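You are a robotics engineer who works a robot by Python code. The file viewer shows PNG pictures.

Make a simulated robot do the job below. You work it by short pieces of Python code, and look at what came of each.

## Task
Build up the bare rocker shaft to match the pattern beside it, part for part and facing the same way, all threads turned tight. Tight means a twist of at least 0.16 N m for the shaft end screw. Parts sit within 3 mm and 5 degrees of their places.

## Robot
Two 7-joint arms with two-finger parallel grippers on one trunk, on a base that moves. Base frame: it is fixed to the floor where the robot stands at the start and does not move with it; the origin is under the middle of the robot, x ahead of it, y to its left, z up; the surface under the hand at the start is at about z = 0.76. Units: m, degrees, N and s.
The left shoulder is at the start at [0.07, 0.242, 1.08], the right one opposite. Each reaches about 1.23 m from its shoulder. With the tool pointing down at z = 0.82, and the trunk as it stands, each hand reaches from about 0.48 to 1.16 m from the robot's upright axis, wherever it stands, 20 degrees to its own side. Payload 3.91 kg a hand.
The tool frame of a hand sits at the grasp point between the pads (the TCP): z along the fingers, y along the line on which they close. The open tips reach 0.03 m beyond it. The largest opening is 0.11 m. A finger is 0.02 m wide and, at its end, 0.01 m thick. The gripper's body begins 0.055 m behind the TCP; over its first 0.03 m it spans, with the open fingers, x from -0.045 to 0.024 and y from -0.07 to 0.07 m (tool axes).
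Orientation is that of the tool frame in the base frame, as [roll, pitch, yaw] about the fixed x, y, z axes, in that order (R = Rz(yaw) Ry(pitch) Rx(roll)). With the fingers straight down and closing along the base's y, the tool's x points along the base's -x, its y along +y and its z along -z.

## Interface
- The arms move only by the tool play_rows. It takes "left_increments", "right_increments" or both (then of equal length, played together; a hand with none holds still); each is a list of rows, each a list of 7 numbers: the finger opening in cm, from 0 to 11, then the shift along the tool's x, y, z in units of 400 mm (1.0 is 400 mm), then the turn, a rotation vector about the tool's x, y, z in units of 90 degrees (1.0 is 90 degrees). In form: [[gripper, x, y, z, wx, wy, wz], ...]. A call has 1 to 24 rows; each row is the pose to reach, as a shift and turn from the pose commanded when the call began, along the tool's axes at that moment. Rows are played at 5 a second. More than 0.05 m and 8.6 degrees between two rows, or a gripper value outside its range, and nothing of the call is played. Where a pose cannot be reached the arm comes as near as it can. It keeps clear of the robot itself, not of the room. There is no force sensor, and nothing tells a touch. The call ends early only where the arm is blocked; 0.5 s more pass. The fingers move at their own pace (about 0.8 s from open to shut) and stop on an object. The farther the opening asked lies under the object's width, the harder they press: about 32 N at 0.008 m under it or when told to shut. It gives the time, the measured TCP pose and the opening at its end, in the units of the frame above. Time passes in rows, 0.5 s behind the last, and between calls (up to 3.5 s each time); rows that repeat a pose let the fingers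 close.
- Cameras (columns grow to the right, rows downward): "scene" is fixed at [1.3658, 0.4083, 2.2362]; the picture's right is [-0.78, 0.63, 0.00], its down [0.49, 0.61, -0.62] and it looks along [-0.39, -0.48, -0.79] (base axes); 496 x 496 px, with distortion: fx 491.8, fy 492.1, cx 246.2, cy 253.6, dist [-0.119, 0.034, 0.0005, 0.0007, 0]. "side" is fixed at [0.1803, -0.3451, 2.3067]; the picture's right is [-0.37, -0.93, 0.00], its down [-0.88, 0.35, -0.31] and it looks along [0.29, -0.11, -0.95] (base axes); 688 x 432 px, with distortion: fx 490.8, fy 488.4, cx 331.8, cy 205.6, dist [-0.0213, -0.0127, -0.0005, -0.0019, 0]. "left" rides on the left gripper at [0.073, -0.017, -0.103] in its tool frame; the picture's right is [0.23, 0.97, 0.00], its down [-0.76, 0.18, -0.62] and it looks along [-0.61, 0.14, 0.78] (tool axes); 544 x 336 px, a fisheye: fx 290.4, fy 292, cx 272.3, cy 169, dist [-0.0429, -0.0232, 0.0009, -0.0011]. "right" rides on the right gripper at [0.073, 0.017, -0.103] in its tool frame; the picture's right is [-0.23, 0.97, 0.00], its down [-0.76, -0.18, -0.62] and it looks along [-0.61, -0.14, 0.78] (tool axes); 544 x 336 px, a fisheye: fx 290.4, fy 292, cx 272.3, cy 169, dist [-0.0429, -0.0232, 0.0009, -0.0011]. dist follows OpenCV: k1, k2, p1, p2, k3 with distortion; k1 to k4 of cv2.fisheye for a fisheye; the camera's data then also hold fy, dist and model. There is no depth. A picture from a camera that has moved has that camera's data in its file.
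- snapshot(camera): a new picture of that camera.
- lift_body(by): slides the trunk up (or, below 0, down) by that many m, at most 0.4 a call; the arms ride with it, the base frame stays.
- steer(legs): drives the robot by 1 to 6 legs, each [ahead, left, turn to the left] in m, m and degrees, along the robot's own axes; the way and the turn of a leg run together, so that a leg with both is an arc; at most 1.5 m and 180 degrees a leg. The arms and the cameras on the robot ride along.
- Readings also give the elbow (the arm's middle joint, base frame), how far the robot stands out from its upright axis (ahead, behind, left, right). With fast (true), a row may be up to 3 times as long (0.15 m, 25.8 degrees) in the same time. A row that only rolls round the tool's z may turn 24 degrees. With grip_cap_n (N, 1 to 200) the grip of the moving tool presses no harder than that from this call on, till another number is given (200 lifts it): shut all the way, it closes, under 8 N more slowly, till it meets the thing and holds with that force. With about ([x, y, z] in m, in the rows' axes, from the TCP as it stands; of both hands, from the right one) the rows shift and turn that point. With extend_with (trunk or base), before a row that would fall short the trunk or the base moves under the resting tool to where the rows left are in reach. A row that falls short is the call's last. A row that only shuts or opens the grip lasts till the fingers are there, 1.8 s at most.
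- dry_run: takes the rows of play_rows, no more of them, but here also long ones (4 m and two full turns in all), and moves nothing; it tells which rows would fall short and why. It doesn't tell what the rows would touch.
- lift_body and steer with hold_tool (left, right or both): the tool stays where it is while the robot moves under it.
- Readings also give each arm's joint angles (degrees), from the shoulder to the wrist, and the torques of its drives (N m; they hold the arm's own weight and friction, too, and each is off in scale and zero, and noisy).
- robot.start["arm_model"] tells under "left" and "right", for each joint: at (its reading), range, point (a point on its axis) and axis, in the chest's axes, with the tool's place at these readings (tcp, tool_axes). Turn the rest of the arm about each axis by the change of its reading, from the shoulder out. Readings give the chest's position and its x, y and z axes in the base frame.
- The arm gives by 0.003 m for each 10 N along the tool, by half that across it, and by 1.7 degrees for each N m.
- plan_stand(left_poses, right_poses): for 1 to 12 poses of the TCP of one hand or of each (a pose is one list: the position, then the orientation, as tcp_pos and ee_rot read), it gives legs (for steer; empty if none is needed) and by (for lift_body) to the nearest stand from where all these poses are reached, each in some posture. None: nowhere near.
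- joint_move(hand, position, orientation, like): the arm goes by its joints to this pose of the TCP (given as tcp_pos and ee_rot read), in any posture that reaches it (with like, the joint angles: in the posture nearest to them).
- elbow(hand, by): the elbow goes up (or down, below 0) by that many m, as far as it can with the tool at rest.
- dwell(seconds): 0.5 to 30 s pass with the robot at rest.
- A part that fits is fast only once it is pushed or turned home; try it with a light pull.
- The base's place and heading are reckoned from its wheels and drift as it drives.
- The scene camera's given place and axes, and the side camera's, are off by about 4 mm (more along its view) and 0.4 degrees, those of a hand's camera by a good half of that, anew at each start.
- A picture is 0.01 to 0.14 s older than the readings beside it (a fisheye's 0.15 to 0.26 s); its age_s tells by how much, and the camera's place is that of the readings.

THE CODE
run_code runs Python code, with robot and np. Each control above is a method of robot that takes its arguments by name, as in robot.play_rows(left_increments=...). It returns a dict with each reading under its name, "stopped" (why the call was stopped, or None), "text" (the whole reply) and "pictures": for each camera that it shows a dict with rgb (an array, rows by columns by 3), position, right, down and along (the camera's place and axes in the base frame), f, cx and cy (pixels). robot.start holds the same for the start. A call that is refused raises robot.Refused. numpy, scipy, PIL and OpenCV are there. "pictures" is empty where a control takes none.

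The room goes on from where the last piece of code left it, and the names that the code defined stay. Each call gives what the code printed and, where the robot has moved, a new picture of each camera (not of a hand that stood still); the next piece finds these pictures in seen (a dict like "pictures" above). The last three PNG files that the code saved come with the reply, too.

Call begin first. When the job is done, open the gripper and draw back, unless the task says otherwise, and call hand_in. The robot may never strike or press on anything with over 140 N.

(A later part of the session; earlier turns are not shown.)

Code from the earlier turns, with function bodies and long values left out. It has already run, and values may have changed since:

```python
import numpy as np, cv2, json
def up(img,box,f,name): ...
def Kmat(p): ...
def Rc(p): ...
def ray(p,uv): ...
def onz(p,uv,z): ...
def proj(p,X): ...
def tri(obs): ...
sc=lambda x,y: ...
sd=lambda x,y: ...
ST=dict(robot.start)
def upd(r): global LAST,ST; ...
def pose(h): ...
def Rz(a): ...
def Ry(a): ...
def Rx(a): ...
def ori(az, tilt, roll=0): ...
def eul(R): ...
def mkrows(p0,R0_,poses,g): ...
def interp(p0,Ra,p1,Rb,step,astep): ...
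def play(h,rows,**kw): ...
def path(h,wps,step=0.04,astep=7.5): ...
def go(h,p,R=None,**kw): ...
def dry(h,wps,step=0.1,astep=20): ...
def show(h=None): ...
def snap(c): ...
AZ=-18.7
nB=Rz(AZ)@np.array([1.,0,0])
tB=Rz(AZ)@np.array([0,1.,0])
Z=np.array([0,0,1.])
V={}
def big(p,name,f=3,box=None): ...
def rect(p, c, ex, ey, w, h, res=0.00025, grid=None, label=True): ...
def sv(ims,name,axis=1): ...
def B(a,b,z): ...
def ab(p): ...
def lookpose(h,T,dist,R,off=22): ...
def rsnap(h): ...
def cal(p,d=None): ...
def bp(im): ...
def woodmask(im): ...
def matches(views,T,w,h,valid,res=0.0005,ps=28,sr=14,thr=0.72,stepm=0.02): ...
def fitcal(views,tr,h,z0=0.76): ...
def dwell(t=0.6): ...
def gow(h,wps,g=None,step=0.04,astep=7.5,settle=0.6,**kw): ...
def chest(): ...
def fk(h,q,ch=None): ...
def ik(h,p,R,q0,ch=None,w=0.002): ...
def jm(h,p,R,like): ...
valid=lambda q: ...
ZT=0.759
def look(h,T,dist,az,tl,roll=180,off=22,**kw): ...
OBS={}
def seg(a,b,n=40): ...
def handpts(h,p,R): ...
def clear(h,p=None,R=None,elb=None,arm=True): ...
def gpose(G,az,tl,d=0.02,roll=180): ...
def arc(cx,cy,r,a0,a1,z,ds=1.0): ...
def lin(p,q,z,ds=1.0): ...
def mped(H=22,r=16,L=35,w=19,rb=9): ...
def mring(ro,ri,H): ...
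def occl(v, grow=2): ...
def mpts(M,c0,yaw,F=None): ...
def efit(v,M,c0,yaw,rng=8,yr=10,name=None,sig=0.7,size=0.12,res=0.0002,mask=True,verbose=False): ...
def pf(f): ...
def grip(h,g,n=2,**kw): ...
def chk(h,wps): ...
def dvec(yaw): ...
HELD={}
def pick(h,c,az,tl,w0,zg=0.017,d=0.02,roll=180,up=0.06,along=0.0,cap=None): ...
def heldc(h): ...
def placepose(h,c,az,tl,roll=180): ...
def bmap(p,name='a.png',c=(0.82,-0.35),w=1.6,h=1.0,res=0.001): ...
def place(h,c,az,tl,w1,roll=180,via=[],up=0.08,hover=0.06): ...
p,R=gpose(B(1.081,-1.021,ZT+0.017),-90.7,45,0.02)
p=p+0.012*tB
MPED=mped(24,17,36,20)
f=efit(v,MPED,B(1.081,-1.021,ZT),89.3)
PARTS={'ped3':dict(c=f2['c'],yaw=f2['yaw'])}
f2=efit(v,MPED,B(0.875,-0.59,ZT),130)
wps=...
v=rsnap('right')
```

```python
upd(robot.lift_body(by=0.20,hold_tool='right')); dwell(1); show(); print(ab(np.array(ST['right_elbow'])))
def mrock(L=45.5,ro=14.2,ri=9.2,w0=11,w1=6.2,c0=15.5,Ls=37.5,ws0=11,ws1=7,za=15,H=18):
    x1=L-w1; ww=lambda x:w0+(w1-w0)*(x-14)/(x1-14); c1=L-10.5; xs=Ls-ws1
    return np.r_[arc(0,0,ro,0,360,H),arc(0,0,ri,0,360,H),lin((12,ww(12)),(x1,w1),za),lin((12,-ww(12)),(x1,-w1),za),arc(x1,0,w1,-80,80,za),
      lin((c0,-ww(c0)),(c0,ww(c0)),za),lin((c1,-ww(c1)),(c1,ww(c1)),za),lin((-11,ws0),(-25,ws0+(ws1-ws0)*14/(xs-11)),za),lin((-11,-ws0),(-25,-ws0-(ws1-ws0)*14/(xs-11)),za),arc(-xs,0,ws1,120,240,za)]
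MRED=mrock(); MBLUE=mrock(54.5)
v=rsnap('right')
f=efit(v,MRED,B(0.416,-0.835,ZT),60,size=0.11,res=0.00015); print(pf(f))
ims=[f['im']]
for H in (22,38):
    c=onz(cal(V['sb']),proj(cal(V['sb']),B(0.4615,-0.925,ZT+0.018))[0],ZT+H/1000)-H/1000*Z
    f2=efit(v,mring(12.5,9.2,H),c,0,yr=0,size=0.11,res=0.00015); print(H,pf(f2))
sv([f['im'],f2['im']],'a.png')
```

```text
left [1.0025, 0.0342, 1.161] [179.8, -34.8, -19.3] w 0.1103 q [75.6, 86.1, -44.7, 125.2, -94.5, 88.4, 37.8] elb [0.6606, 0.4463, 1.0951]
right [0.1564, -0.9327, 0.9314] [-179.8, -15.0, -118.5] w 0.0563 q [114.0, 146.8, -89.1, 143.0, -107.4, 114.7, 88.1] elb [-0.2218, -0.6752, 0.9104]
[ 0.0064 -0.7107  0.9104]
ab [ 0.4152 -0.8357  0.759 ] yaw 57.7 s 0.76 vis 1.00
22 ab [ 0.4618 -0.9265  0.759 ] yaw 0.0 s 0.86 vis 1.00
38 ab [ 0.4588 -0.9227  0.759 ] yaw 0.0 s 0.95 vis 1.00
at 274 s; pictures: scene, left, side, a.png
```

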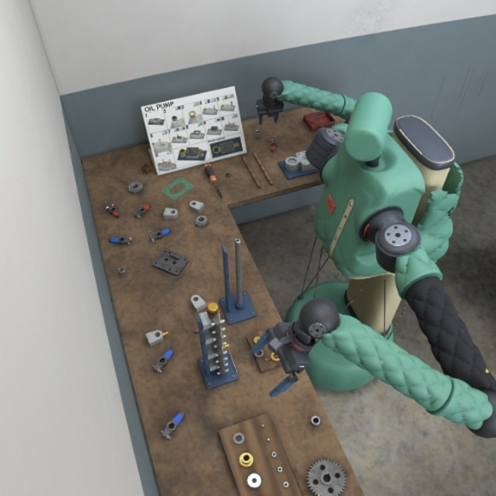

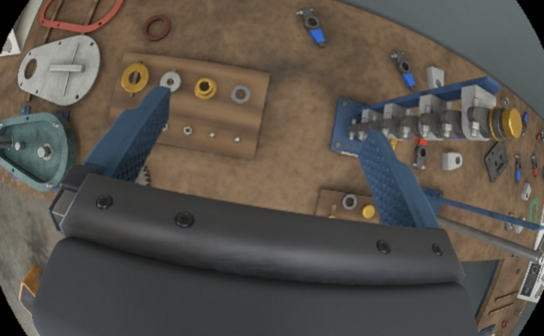

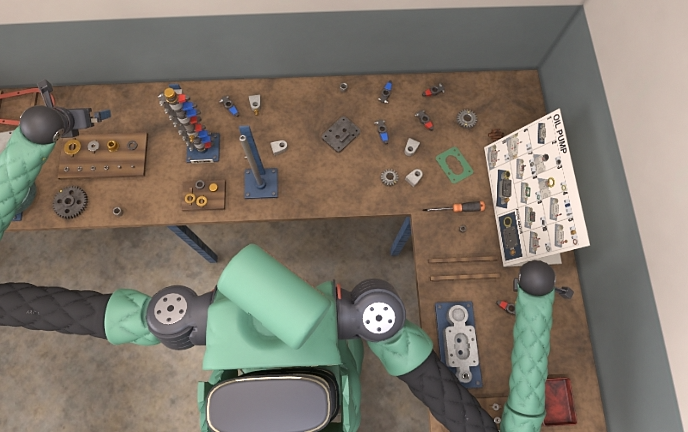

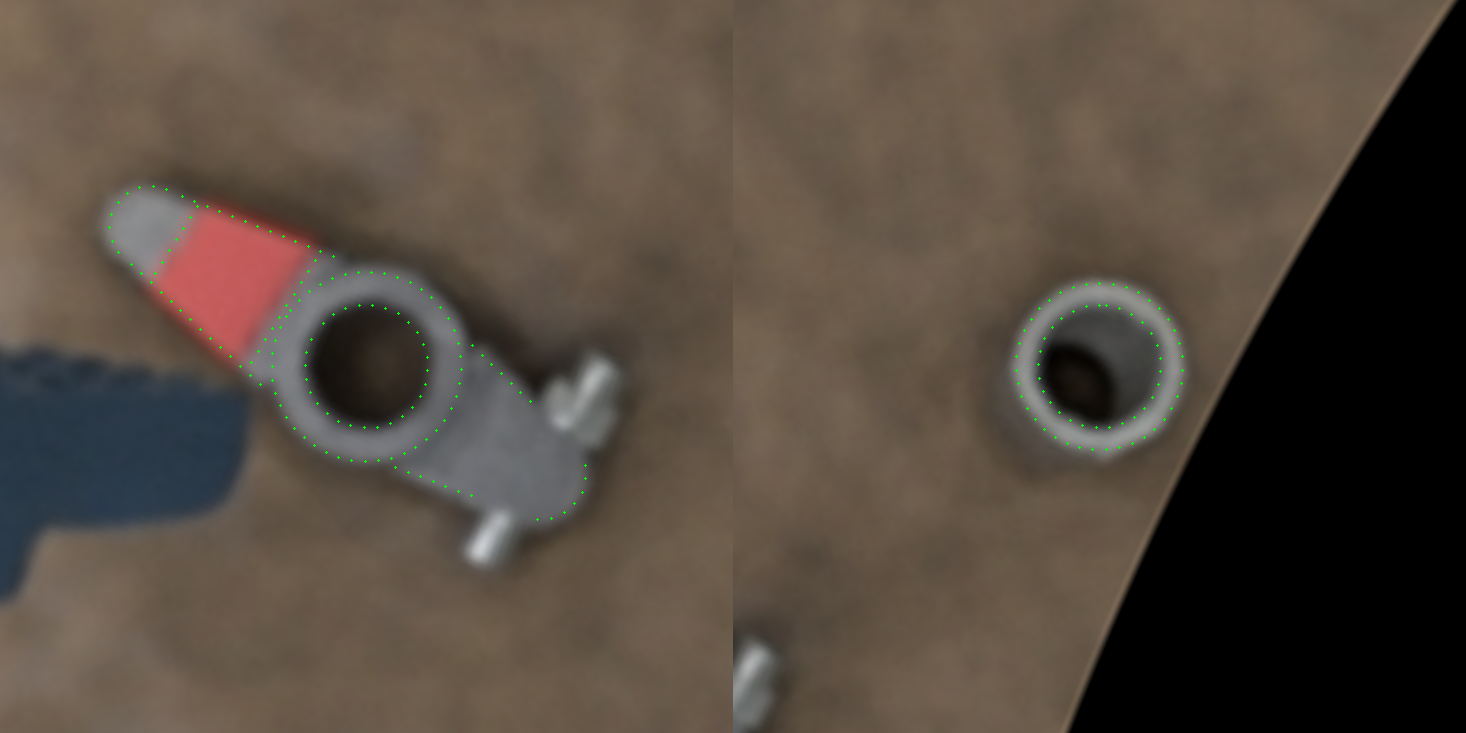

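```python
PARTS['redS']=dict(c=f['c'],yaw=f['yaw']); PARTS['spS']=dict(c=f2['c'],yaw=0)
MRED=mrock(46.3,14.4,9.1,11,6.3,17,37.5); MBLUE=mrock(55.3,14.4,9.1,11,6.3,17,37.5)
upd(robot.lift_body(by=0.20)); dwell(); show()
def E(h): return ab(np.array(ST[h+'_elbow']))
for w in [(B(0.58,-0.82,1.10),ori(AZ-80,5,180)),(B(0.72,-0.76,1.08),ori(AZ-60,0,180)),(B(0.88,-0.62,1.06),ori(AZ-30,0,180)),(B(1.02,-0.42,1.04),ori(AZ,0,180))]:
    chk('right',[w]); print(go('right',*w),clear('right'),ST['right_joint angles'],E('right'))
```

```text
left [1.0022, 0.0343, 1.361] [179.8, -34.8, -19.3] w 0.1103 q [77.7, 86.2, -46.8, 125.2, -94.4, 88.3, 37.9] elb [0.6557, 0.4494, 1.2937]
right [0.1581, -0.9344, 1.1323] [-179.8, -15.0, -118.5] w 0.0563 q [114.2, 146.8, -89.0, 142.9, -107.4, 114.9, 88.0] elb [-0.2218, -0.6751, 1.1071]
(array([-0.4, -0. ,  0.5]), 0.67) {} [95.0, 130.7, -91.4, 137.2, -95.4, 94.0, 86.0] [ 0.0748 -0.8194  1.2547]
(array([-0.9,  1. ,  1.4]), 0.37) {} [95.3, 111.7, -96.0, 132.9, -92.1, 90.1, 80.5] [ 0.2317 -0.903   1.2706]
(array([-0.3,  0.5, -1.5]), 0.3) {'wallB': 90} [90.6, 85.6, -95.0, 127.9, -92.8, 86.1, 71.7] [ 0.4763 -0.9242  1.2818]
(array([ 0.6, -1.9,  1.4]), 0.41) {} [90.9, 57.2, -97.7, 116.3, -92.9, 83.7, 58.5] [ 0.7227 -0.8252  1.2936]
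at 288 s; pictures: scene, right, left, side
```

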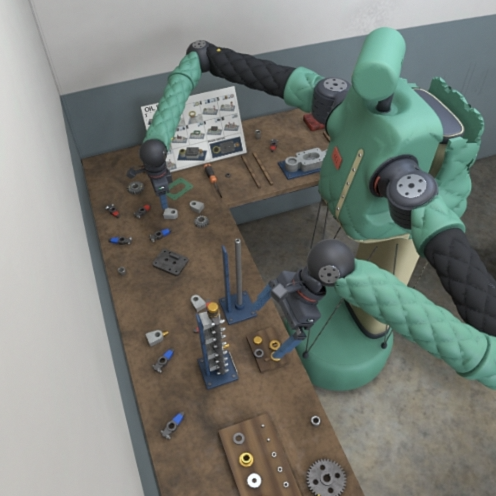

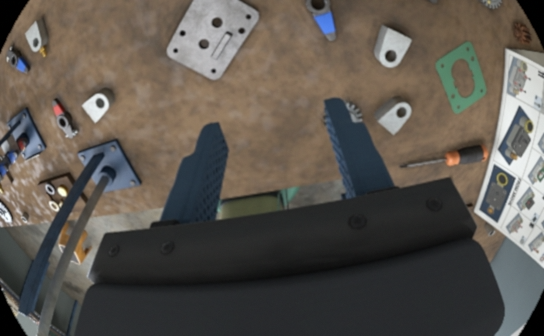

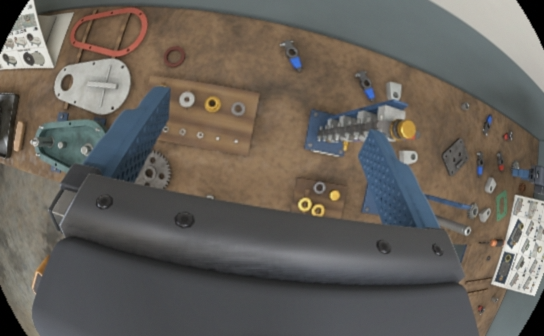

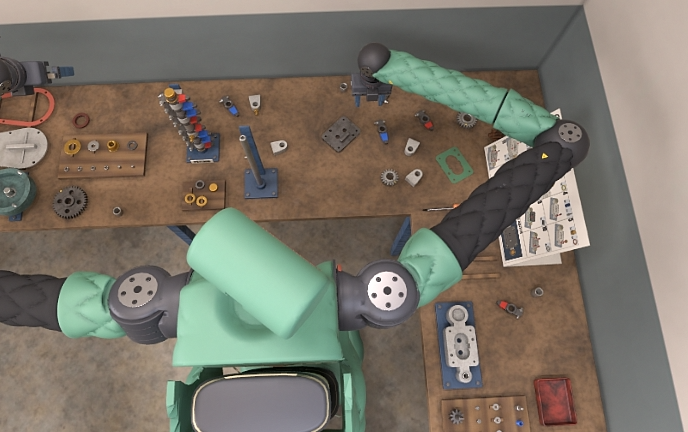

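```python
def safe_go(h,p,R,minc=20,**kw):
    chk(h,[(p,R)]); c=clear(h,p,R)
    if min([v for k,v in c.items() if k!='bench']+[999])<minc: print('too close',c); raise RuntimeError('clear')
    e=go(h,p,R,**kw); print(ab(p),e,clear(h),ST[h+'_joint angles'],E(h))
safe_go('right',B(1.08,-0.20,0.98),ori(AZ+60,15,180)); dwell(.5); v=rsnap('right'); V['bh1']=v
sv(rect(cal(v),B(1.03,-0.06,ZT+0.015),-tB,nB,0.4,0.5,0.0004,0.02),'a.png')
```

```text
[ 1.08 -0.2   0.98] (array([ 1.6,  1.1, -3.2]), 0.14) {} [84.4, 38.1, -97.3, 108.0, -101.0, 66.0, 11.1] [ 0.8486 -0.693   1.2457]
at 291 s; pictures: scene, right, side, a.png
```

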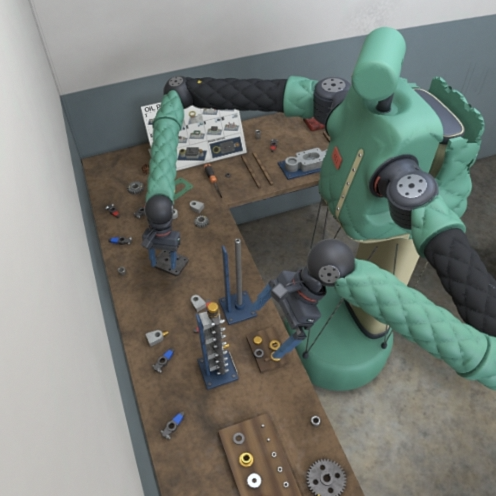

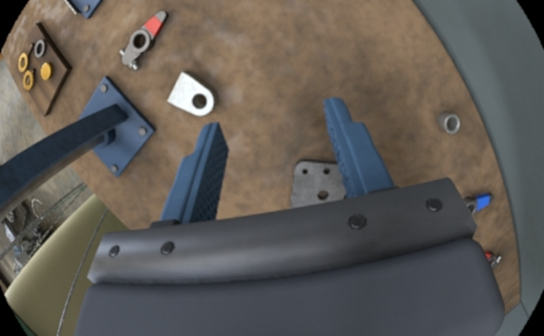

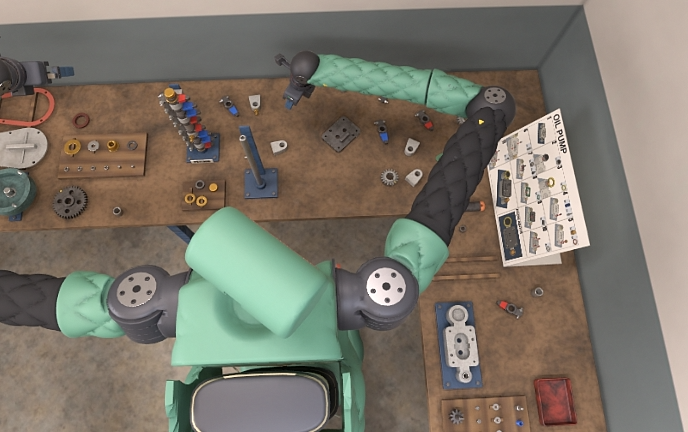

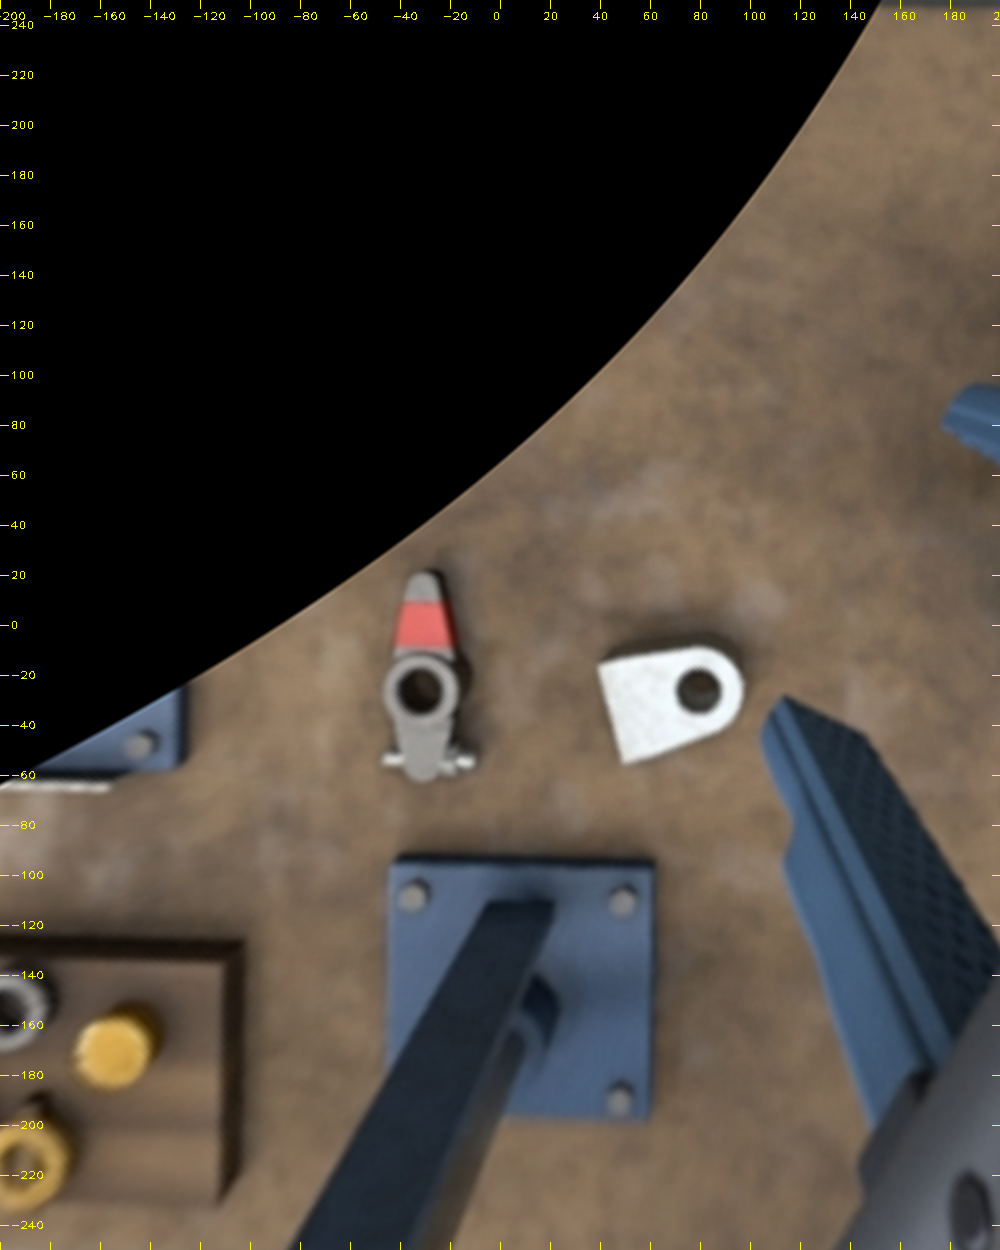

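```python
def setobs(sa,sb):
    OBS['shaft']=(seg([sa,sb,0.76],[sa,sb,1.124]),0.009)
    OBS['bar']=(np.r_[seg([sa+0.04,sb-0.011,0.76],[sa+0.04,sb-0.011,1.108]),seg([sa+0.04,sb+0.011,0.76],[sa+0.04,sb+0.011,1.108])],0.005)
    a,b=sa+0.143,sb+0.192
    OBS['pattern']=(np.r_[seg([a,b,0.76],[a,b,1.125]),seg([a+0.03,b,0.76],[a+0.03,b,1.10]),seg([a,b-0.036,0.76],[a,b-0.036,1.10]),seg([a,b+0.02,0.76],[a,b+0.02,1.10])],0.022)
setobs(0.876,-0.068); WALLA=1.278
f=efit(v,MRED,B(1.003,-0.028,ZT),-1); f2=efit(v,MPED,B(1.005,-0.14,ZT),104); print(pf(f),pf(f2))
PARTS['red0']=f; PARTS['ped1']=f2
p,R=gpose(f['c']+0.012*Z,179,20); print(clear('right',p,R,arm=False))
safe_go('right',B(1.09,-0.22,0.93),ori(AZ+120,15,180))
safe_go('right',B(1.07,-0.18,0.90),R)
safe_go('right',B(1.045,-0.09,0.87),R)
safe_go('right',p+0.07*Z+0.01*nB,R)
dwell(.4); v=rsnap('right'); f=efit(v,MRED,f['c'],f['yaw'],name='a.png'); print(pf(f))
```

```text
ab [ 1.0041 -0.0291  0.759 ] yaw -0.1 s 0.84 vis 1.00 ab [ 1.0067 -0.1406  0.759 ] yaw 104.9 s 0.99 vis 1.00
{'shaft': 84, 'bar': 49, 'pattern': 35, 'bench': 71}
[ 1.09 -0.22  0.93] (array([-1.7,  0.5,  1.9]), 0.52) {} [82.0, 36.7, -97.5, 99.2, -85.6, 70.8, -59.7] [ 0.8526 -0.685   1.2251]
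[ 1.07 -0.18  0.9 ] (array([ 0.7,  0.1, -0.3]), 0.35) {'wallA': 96} [80.4, 27.4, -99.4, 91.5, -81.3, 84.8, -117.0] [ 0.8921 -0.6103  1.2056]
[ 1.045 -0.09   0.87 ] (array([ 0.9,  0.9, -2.1]), 0.19) {'bar': 68, 'pattern': 97} [77.7, 19.8, -99.4, 89.1, -82.9, 82.7, -111.3] [ 0.9129 -0.5414  1.1773]
[ 1.0209 -0.0292  0.8598] (array([-0.5,  0.6,  2.2]), 0.22) {'shaft': 93, 'bar': 57, 'pattern': 34} [77.1, 14.6, -99.9, 88.1, -83.1, 81.7, -107.1] [ 0.9209 -0.4937  1.1671]
Traceback (most recent call last):
  File "code40", line 15, in <module>
    dwell(.4); v=rsnap('right'); f=efit(v,MRED,f['c'],f['yaw'],name='a.png'); print(pf(f))
    ~~~~~^^^^
  File "code13", line 2, in dwell
    def dwell(t=0.6): return upd(robot.dwell(seconds=t))
                                 ~~~~~~~~~~~^^^^^^^^^^^
Refused: 0.4 is not a number from 0.5 to 30
at 300 s; pictures: scene, right, side
```

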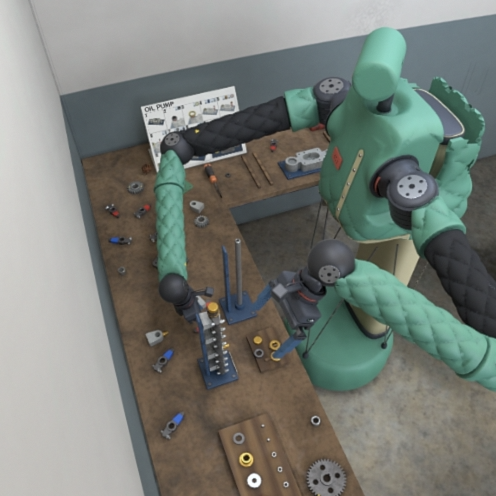

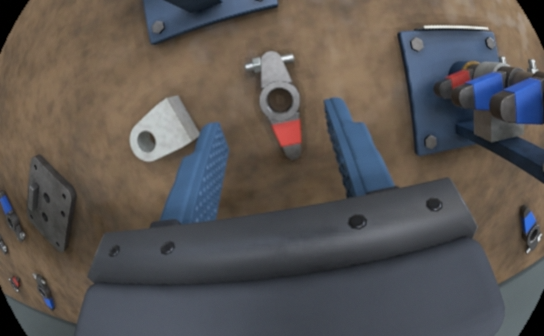

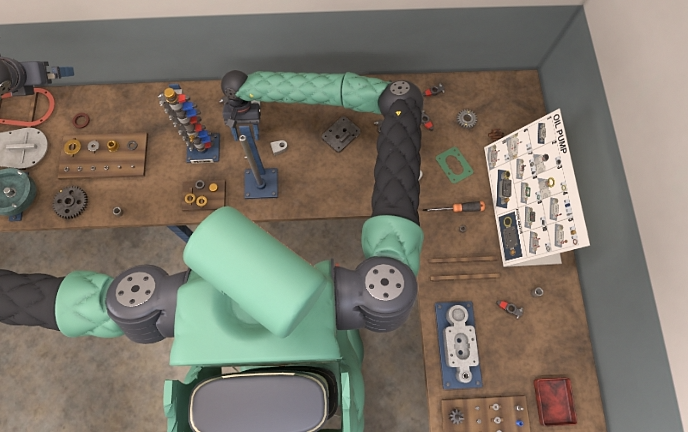

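```python
def pick(h,c,az,tl,w0,zg=None,d=0.02,roll=180,up=0.06,along=0.0,cap=None,fromabove=0.04):
    if zg is None: zg=(0.03-d)*np.cos(np.radians(tl))+0.01*abs(np.sin(np.radians(tl)))+0.003
    G=c+zg*Z+along*dvec(az); p,R=gpose(G,az,tl,d,roll)
    chk(h,[(p+fromabove*Z,R),(p,R),(p+up*Z,R)])
    e1=go(h,p+fromabove*Z,R,g=w0); e2=go(h,p+0.010*Z,R,step=0.015); e3=go(h,p,R,step=0.005)
    cl=clear(h); w=grip(h,0,3,**({'grip_cap_n':cap} if cap else {})); p1,R1=pose(h)
    hc=R.T@(c-p1); hc[1]=0; HELD[h]=dict(c=hc,R=R.T)
    print('pick err',e3,cl,'width',w)
    if up: go(h,p1+up*Z,R,step=0.02)
    return w
def fitv(h,M,c,yaw,**kw):
    dwell(.5); v=rsnap(h); f=efit(v,M,c,yaw,**kw); f['v']=v; print('fit',pf(f),'moved',np.round(ab(f['c']-c)*1000,1)); return f
f=fitv('right',MRED,f['c'],f['yaw'])
az=f['yaw']+180
pick('right',f['c'],az,20,4.8,up=0.07)
f1=fitv('right',MRED,heldc('right'),f['yaw']); sv([f['im'],f1['im']],'a.png')
safe_go('right',B(1.05,-0.12,0.87),ori(AZ+az,20,180))
safe_go('right',B(1.03,-0.26,0.87),ori(AZ+140,20,180))
SG=B(0.845,-0.23,ZT)
p,R=placepose('right',SG,90,20); print(dry('right',[(B(0.93,-0.29,0.86),ori(AZ+100,20,180)),(p+0.06*Z,R),(p,R)]),clear('right',p,R,arm=False))
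```

```text
fit ab [ 1.0012 -0.0262  0.759 ] yaw 0.1 s 0.74 vis 1.00 moved [-2.9  2.9  0. ]
pick err (array([-0.3,  1.5, -0.6]), 0.27) {'shaft': 82, 'bar': 48, 'pattern': 31, 'bench': 74} width 0.0294
fit ab [ 1.0004 -0.0254  0.8295] yaw -0.7 s 0.53 vis 0.84 moved [1.  0.4 0. ]
[ 1.05 -0.12  0.87] (array([-0.5,  2.1, -1.9]), 0.5) {'bar': 72} [78.4, 22.2, -100.0, 90.1, -83.1, 82.9, -113.7] [ 0.9036 -0.5638  1.1809]
[ 1.03 -0.26  0.87] (array([ 1.1, -2.1,  0.8]), 0.61) {} [76.8, 40.8, -98.3, 101.4, -82.8, 71.8, -83.4] [ 0.8205 -0.7154  1.1869]
every row is in reach {'bench': 75}
at 314 s; pictures: scene, right, side, a.png
```

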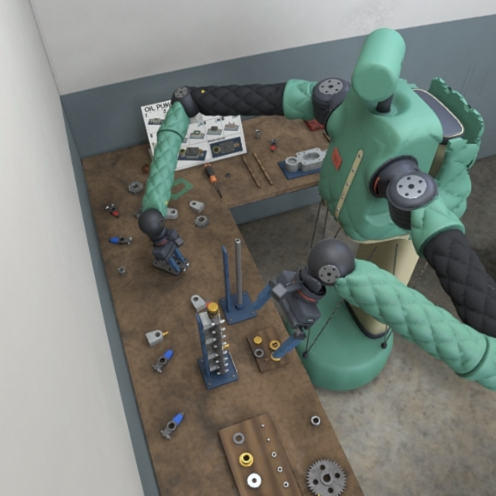

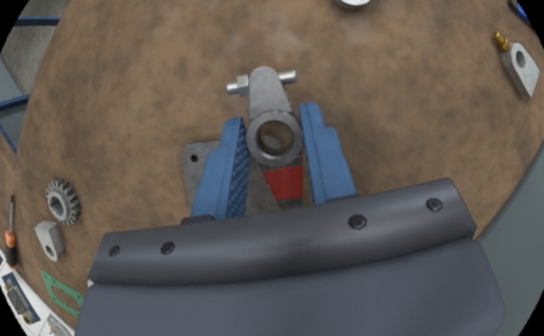

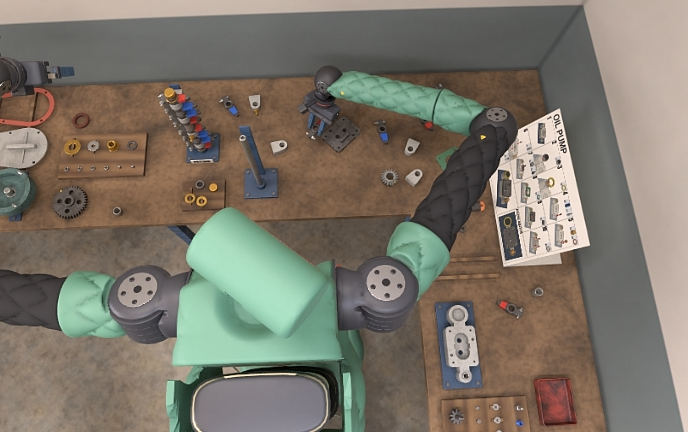

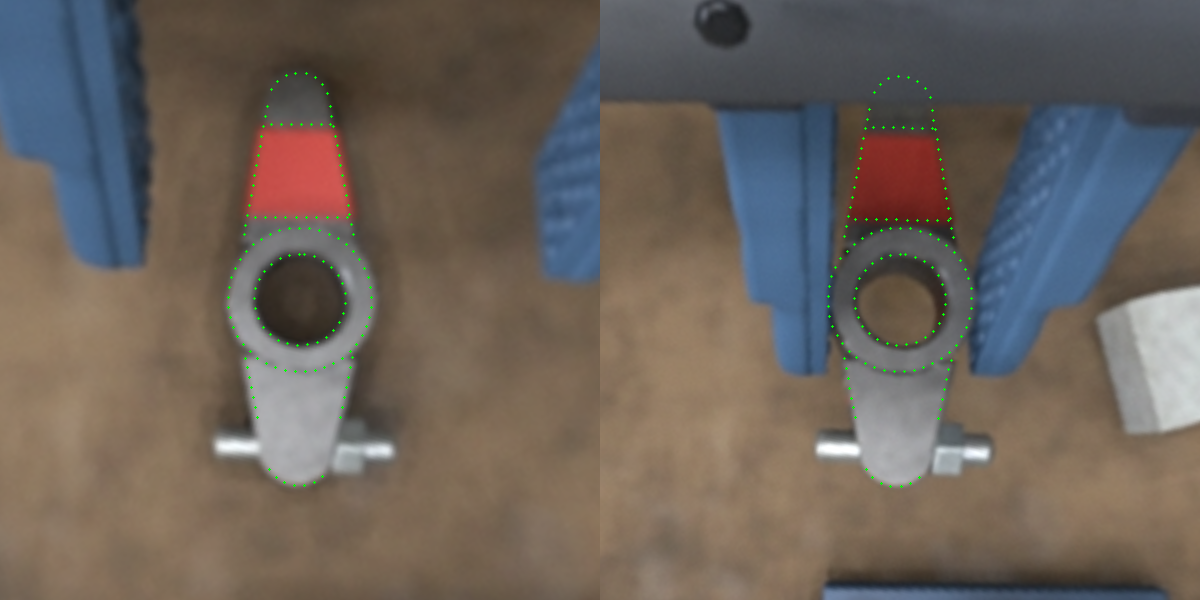

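```python
place('right',SG,90,20,4.8,via=[(B(0.93,-0.29,0.86),ori(AZ+100,20,180))],up=0.10)
f=fitv('right',MRED,SG,-90); PARTS['red0']=f; show('right')
safe_go('right',B(1.05,-0.28,0.92),ori(AZ+45,20,180))
safe_go('right',B(1.13,-0.14,0.92),ori(AZ+10,25,180))
p,R=gpose(B(1.175,-0.052,ZT+0.016),4,25); print(clear('right',p,R,arm=False))
safe_go('right',p+0.11*Z-0.01*nB,R)
f2=fitv('right',MPED,B(1.175,-0.052,ZT),4); f3=efit(f2['v'],MBLUE,B(1.183,0.04,ZT),-147); print(pf(f3))
sv([f['im'],f2['im'],f3['im']],'a.png')
```

```text
hover {}
down (array([-0.6,  0.4,  0.4]), 0.42) [65.6, 48.6, -103.5, 125.3, -119.8, 54.7, -8.4]
fit ab [ 0.8441 -0.2308  0.759 ] yaw -90.0 s 0.78 vis 1.00 moved [-0.9 -0.8  0. ]
right [0.7238, -0.4977, 0.8937] [-179.8, -20.1, 71.4] w 0.0481 q [72.5, 50.9, -100.1, 131.7, -111.8, 60.1, -7.8] elb [0.4608, -0.9858, 1.1775]
[ 1.05 -0.28  0.92] (array([-0.6,  2.4, -1.7]), 0.49) {} [74.0, 47.9, -92.2, 114.7, -115.0, 63.4, 25.2] [ 0.7728 -0.7669  1.184 ]
[ 1.13 -0.14  0.92] (array([ 1.2, -0.7,  3.5]), 0.33) {'wallA': 98} [72.3, 29.4, -88.7, 103.0, -129.8, 75.3, 67.1] [ 0.8673 -0.6248  1.1445]
{'pattern': 92, 'wallA': 65, 'bench': 69}
[ 1.1566 -0.0526  0.9031] (array([ 0.6, -0.6,  0.6]), 0.11) {'bar': 91, 'pattern': 88, 'wallA': 74} [71.7, 18.9, -89.0, 93.2, -131.9, 77.9, 73.9] [ 0.9002 -0.5306  1.1258]
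fit ab [ 1.168  -0.0482  0.759 ] yaw 5.3 s 0.97 vis 1.00 moved [-7.   3.8  0. ]
ab [1.1785 0.0453 0.759 ] yaw -147.2 s 0.66 vis 0.78
at 331 s; pictures: scene, right, side, a.png
```

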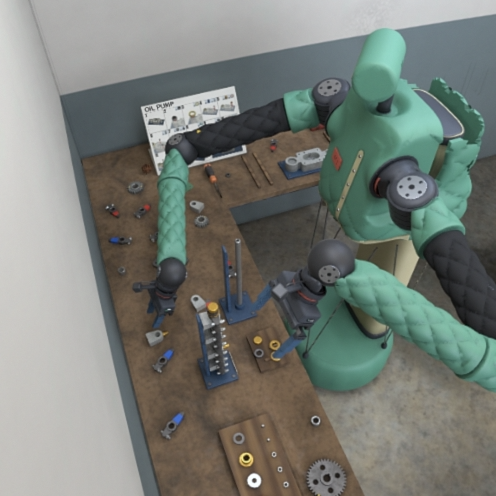

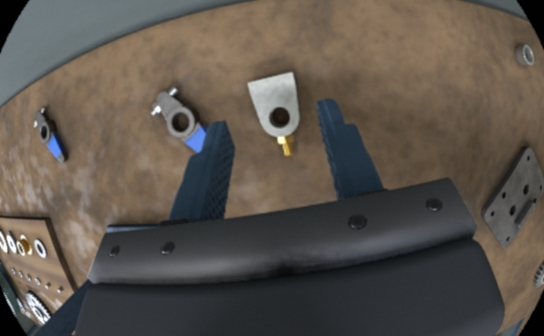

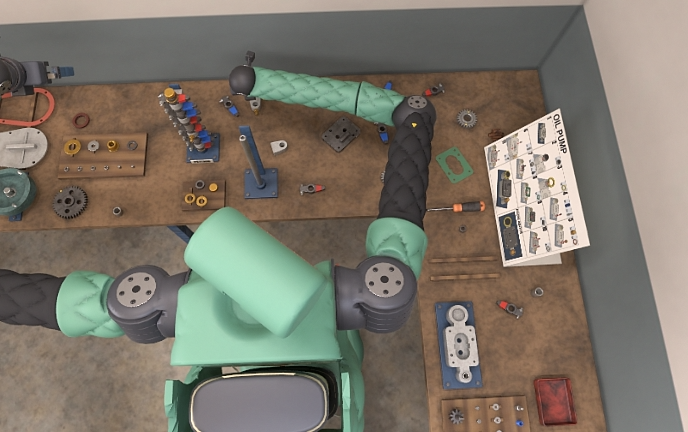

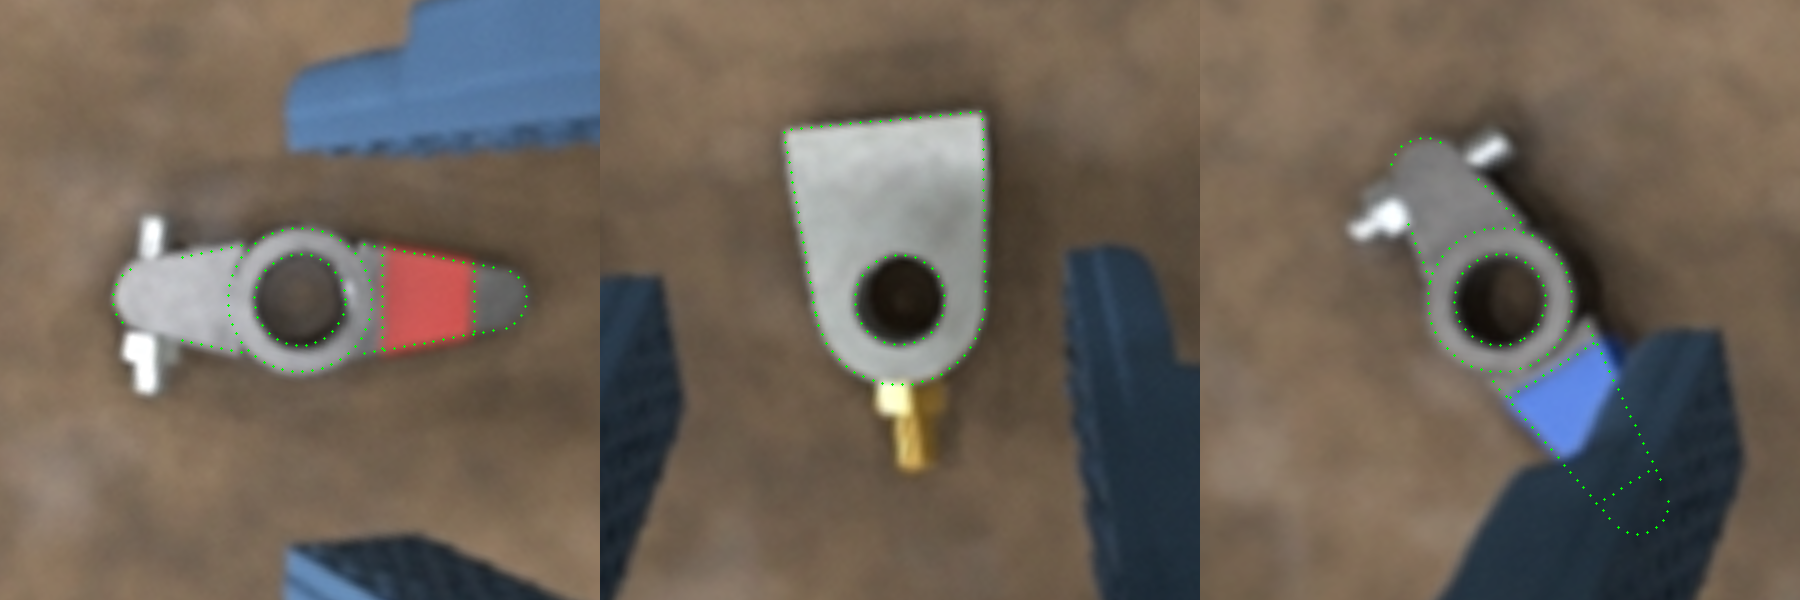

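```python
MRED=mrock(46.3,14.9,9.1,11.3,6.3,17,37.7); MBLUE=mrock(55.3,14.9,9.1,11.3,6.3,17,37.7)
pick('right',f2['c'],f2['yaw'],25,5.4,along=0.003)
place('right',B(1.165,-0.235,ZT),0,25,5.4,up=0.10)
f=fitv('right',MPED,B(1.165,-0.235,ZT),0); PARTS['ped2']=f
p,R=gpose(f3['c']+0.016*Z,33,20); print(clear('right',p,R,arm=False))
safe_go('right',B(1.16,-0.08,0.89),ori(AZ+25,20,180))
safe_go('right',p+0.08*Z,R)
f3=fitv('right',MBLUE,f3['c'],f3['yaw']); sv([f['im'],f3['im']],'a.png')
```

```text
pick err (array([ 1. , -0.1,  0.8]), 0.16) {'bar': 91, 'pattern': 88, 'wallA': 68, 'bench': 70} width 0.0367
hover {'wallA': 70}
down (array([-0.4,  0.6,  1.3]), 0.1) [65.3, 33.3, -91.2, 95.1, -136.9, 67.5, 71.4]
fit ab [ 1.1641 -0.2331  0.759 ] yaw -0.2 s 0.97 vis 1.00 moved [-0.9  1.9  0. ]
{'pattern': 54, 'wallA': 45, 'bench': 75}
[ 1.16 -0.08  0.89] (array([ 2.4,  0.5, -1.9]), 0.19) {'wallA': 55} [72.4, 22.3, -90.3, 91.8, -121.9, 69.4, 48.6] [ 0.8875 -0.5665  1.1372]
[1.1727 0.0416 0.8738] (array([-1.3,  1.4, -1.4]), 0.6) {'bar': 93, 'pattern': 52, 'wallA': 48} [72.4, 10.6, -91.4, 81.4, -120.7, 67.3, 42.0] [ 0.9152 -0.4532  1.1288]
fit ab [1.1777 0.0473 0.759 ] yaw -146.0 s 0.73 vis 1.00 moved [-0.7  2.   0. ]
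at 353 s; pictures: scene, right, side, a.png
```

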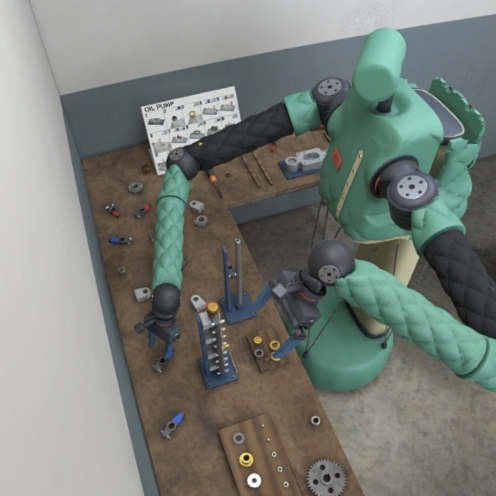

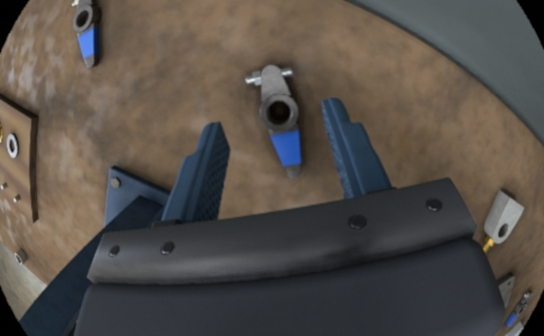

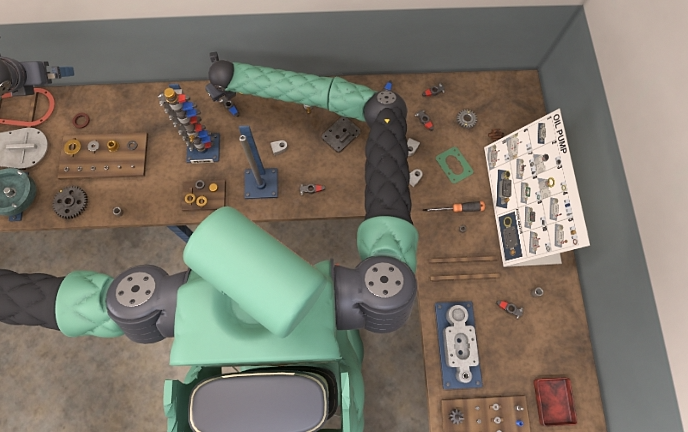

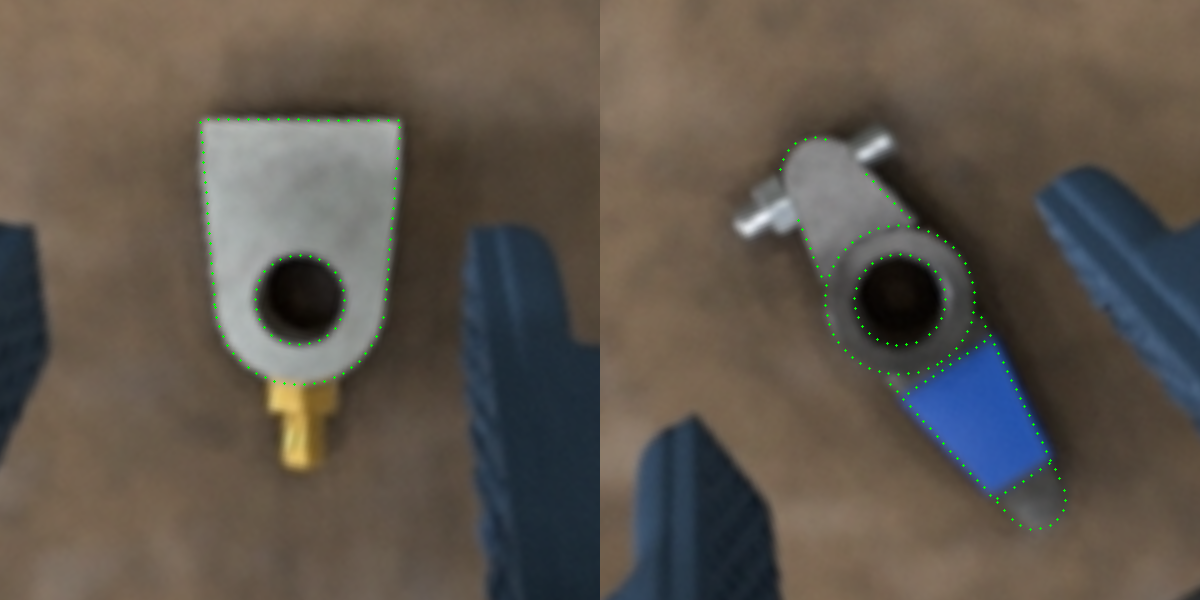

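```python
pick('right',f3['c'],f3['yaw']+180,20,4.8)
place('right',B(1.078,-0.165,ZT),90,20,4.8,via=[(B(1.15,-0.12,0.86),ori(AZ+50,20,180))],up=0.10)
f=fitv('right',MBLUE,B(1.078,-0.165,ZT),-90); PARTS['blue1']=f
safe_go('right',B(1.0,-0.40,1.0),ori(AZ+30,20,180))
safe_go('left',B(1.0,0.42,1.12),ori(AZ-40,10,180))
safe_go('left',B(1.08,0.38,0.98),ori(AZ-120,0,180))
p,R=gpose(B(1.20,0.275,ZT+0.014),-150,-5); print(clear('left',p,R,arm=False))
safe_go('left',p+0.09*Z-0.01*nB+0.01*tB,R)
f2=fitv('left',MBLUE,B(1.20,0.275,ZT),-150,rng=14); sv([f['im'],f2['im']],'a.png')
```

```text
pick err (array([ 0.6, -1.9,  0.1]), 0.42) {'bar': 91, 'pattern': 55, 'wallA': 44, 'bench': 75} width 0.0296
hover {}
down (array([ 1.3, -1.4,  1.6]), 0.46) [68.7, 33.6, -95.4, 95.8, -100.6, 56.9, -28.4]
fit ab [ 1.0777 -0.1643  0.759 ] yaw -89.8 s 0.76 vis 1.00 moved [-0.3  0.7  0. ]
[ 1.  -0.4  1. ] (array([ 1.6, -0.6, -0.7]), 0.2) {} [77.1, 62.9, -88.8, 124.9, -112.2, 68.0, 34.4] [ 0.67   -0.8576  1.2326]
[1.   0.42 1.12] (array([1. , 0.6, 1.5]), 0.21) {} [54.9, 82.7, -49.6, 110.2, -89.8, 86.6, -13.5] [0.5103 0.6285 1.2584]
[1.08 0.38 0.98] (array([-0.6,  1. , -1.3]), 0.25) {} [54.6, 67.8, -58.0, 99.2, -103.0, 90.4, -91.5] [0.6132 0.5835 1.1768]
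{'pattern': 79, 'wallA': 30, 'bench': 84}
[1.1885 0.2841 0.8829] (array([-0.5, -2.3,  0.6]), 0.39) {'pattern': 79, 'wallA': 40} [58.2, 52.7, -66.0, 87.1, -113.3, 84.0, -118.5] [0.7207 0.5049 1.1192]
fit ab [1.2086 0.2672 0.759 ] yaw -146.6 s 0.67 vis 0.96 moved [ 8.6 -7.8  0. ]
at 384 s; pictures: scene, right, left, side, a.png
```

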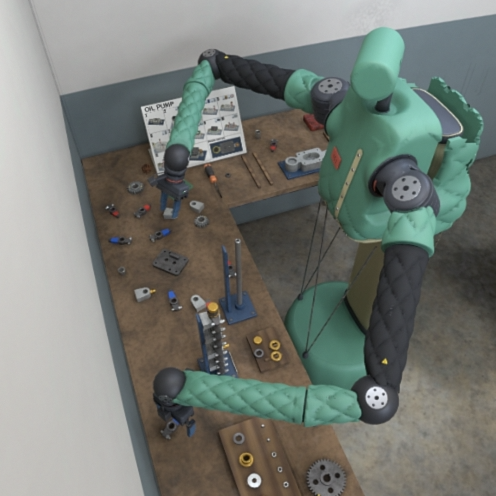

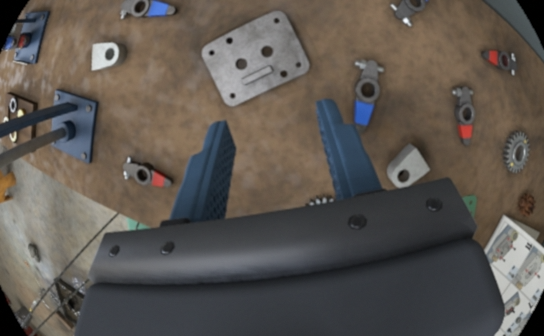

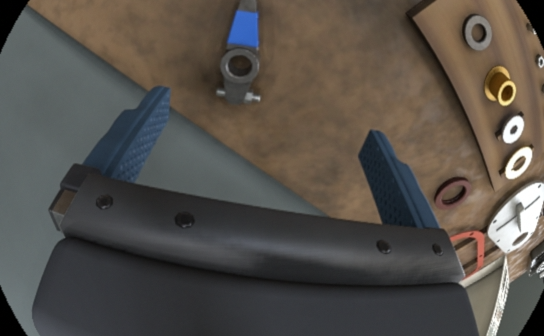

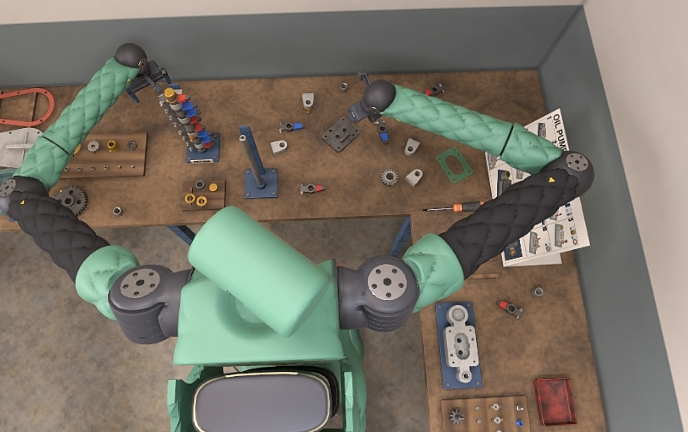

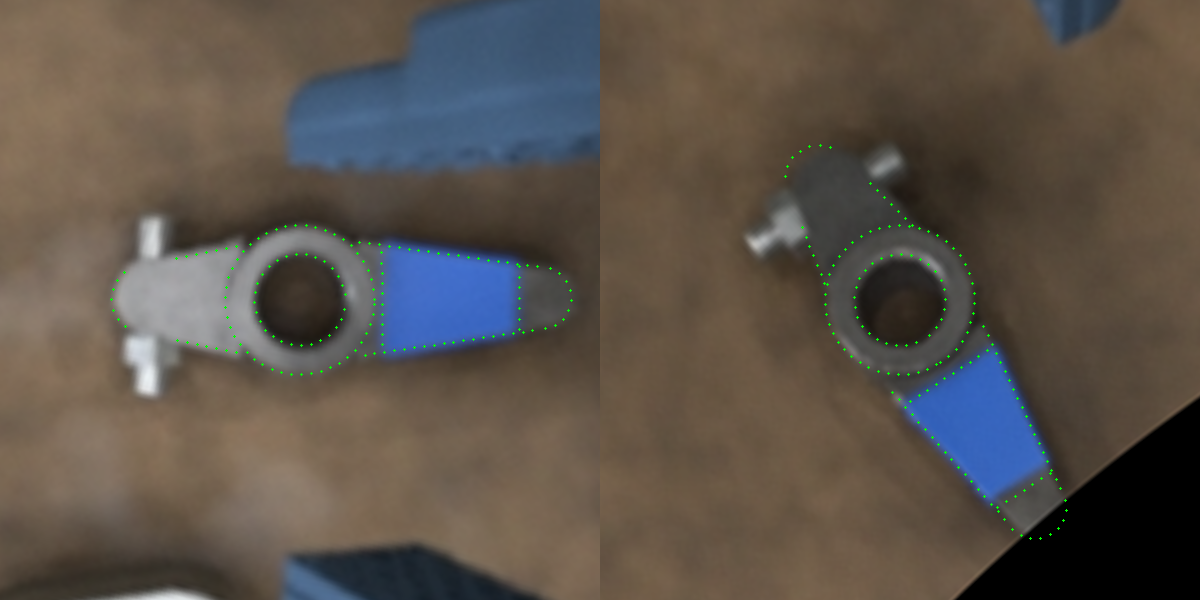

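```python
print('wall',ab(onz(cal(f2['v']),(120,72),ZT)),ab(onz(cal(f2['v']),(250,166),ZT)))
pick('left',f2['c'],f2['yaw'],-8,4.8,up=0.07)
place('left',B(0.84,0.30,ZT),-90,-8,4.8,via=[(B(1.12,0.37,0.90),ori(AZ-130,-8,180)),(B(0.92,0.36,0.90),ori(AZ-100,-8,180))],up=0.10)
safe_go('left',B(0.83,0.36,0.92),ori(AZ-90,15,180))
f=fitv('left',MBLUE,B(0.84,0.30,ZT),-90); PARTS['blueL']=f
sv([f['im'],rect(cal(f['v']),B(0.81,0.40,ZT+0.022),-tB,nB,0.12,0.12,0.0002,0.01)],'a.png')
```

```text
wall [1.2882 0.1868 0.759 ] [1.2942 0.3479 0.759 ]
pick err (array([-0.2, -0. ,  0.1]), 0.49) {'pattern': 73, 'wallA': 24, 'bench': 83} width 0.0293
hover {}
down (array([ 0.8, -0.1,  1. ]), 0.17) [34.2, 76.0, -67.9, 124.3, -124.8, 76.9, -37.0]
[0.83 0.36 0.92] (array([-0.9,  0.6,  1.3]), 0.35) {} [36.5, 93.9, -61.9, 124.7, -88.5, 59.4, -61.3] [0.4266 0.6401 1.3075]
fit ab [0.8392 0.302  0.759 ] yaw -90.7 s 0.69 vis 0.80 moved [-0.8  2.   0. ]
at 406 s; pictures: scene, left, side, a.png
```

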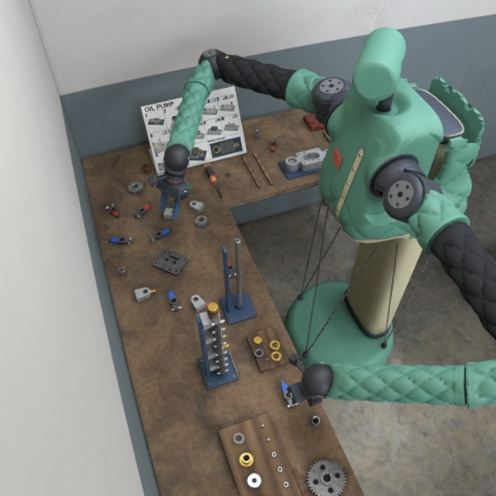

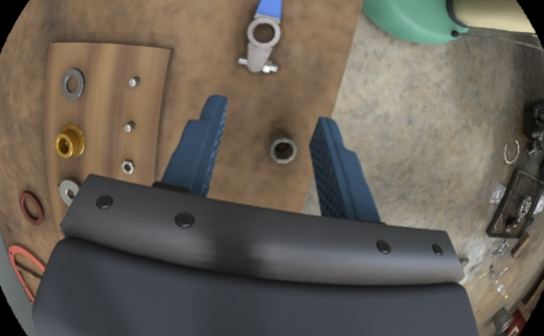

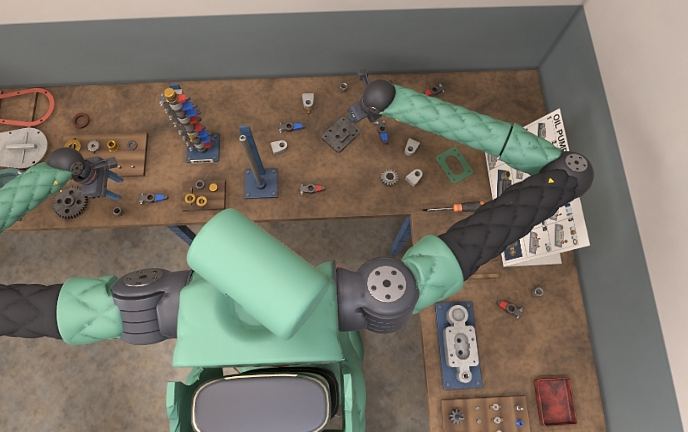

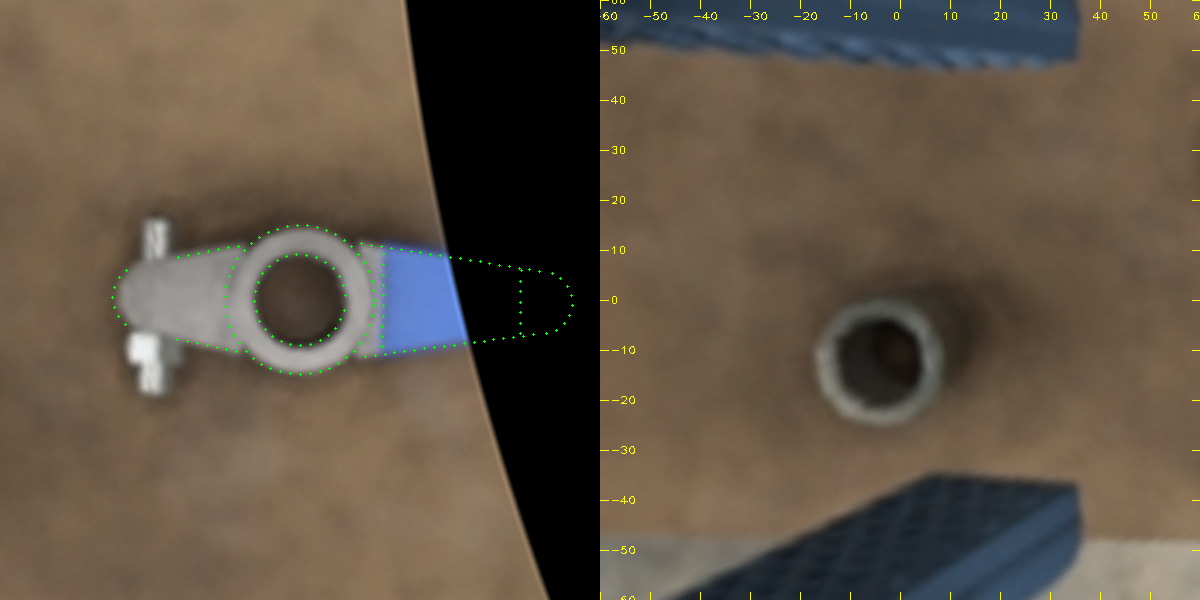

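```python
PARTS['spL']=dict(c=B(0.798,0.404,ZT),yaw=0)
safe_go('left',B(0.95,0.36,1.02),ori(AZ-50,20,180))
r=upd(robot.steer(legs=[[-0.19,0.06,0]])); dwell(); print(r['stopped'],ST['robot x, y, heading'],ab(np.array(ST['chest position'])))
for w in [(B(0.72,-0.62,1.0),ori(AZ-30,10,180)),(B(0.52,-0.76,0.97),ori(AZ-80,10,180)),(B(0.44,-0.83,0.88),ori(AZ-120,10,180))]:
    safe_go('right',*w)
f=fitv('right',MRED,PARTS['redS']['c'],PARTS['redS']['yaw'],rng=15,name='a.png')
```

```text
[0.95 0.36 1.02] (array([-1.5, -0.2, -0.7]), 0.25) {} [43.0, 88.4, -52.9, 119.7, -89.4, 63.0, -20.4] [0.4577 0.6379 1.2773]
None [0.1166, -0.1292, -19.0] [ 0.1566 -0.0833  1.2926]
[ 0.72 -0.62  1.  ] (array([-1. , -0.2,  1.1]), 0.36) {} [72.6, 88.0, -84.8, 124.4, -106.9, 76.4, 68.4] [ 0.2695 -0.8674  1.2809]
[ 0.52 -0.76  0.97] (array([ 1.3,  2.3, -1.8]), 0.32) {} [72.0, 111.2, -94.9, 129.5, -109.7, 70.6, 103.1] [ 0.0545 -0.8421  1.3388]
[ 0.44 -0.83  0.88] (array([-1.7, -2.6, -1. ]), 0.36) {'poster': 77} [70.5, 113.8, -105.4, 121.3, -110.2, 64.3, 133.9] [ 0.0358 -0.8371  1.3421]
fit ab [ 0.4168 -0.8372  0.759 ] yaw 58.0 s 0.77 vis 1.00 moved [ 1.5 -1.6  0. ]
at 421 s; pictures: scene, right, left, side, a.png
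```

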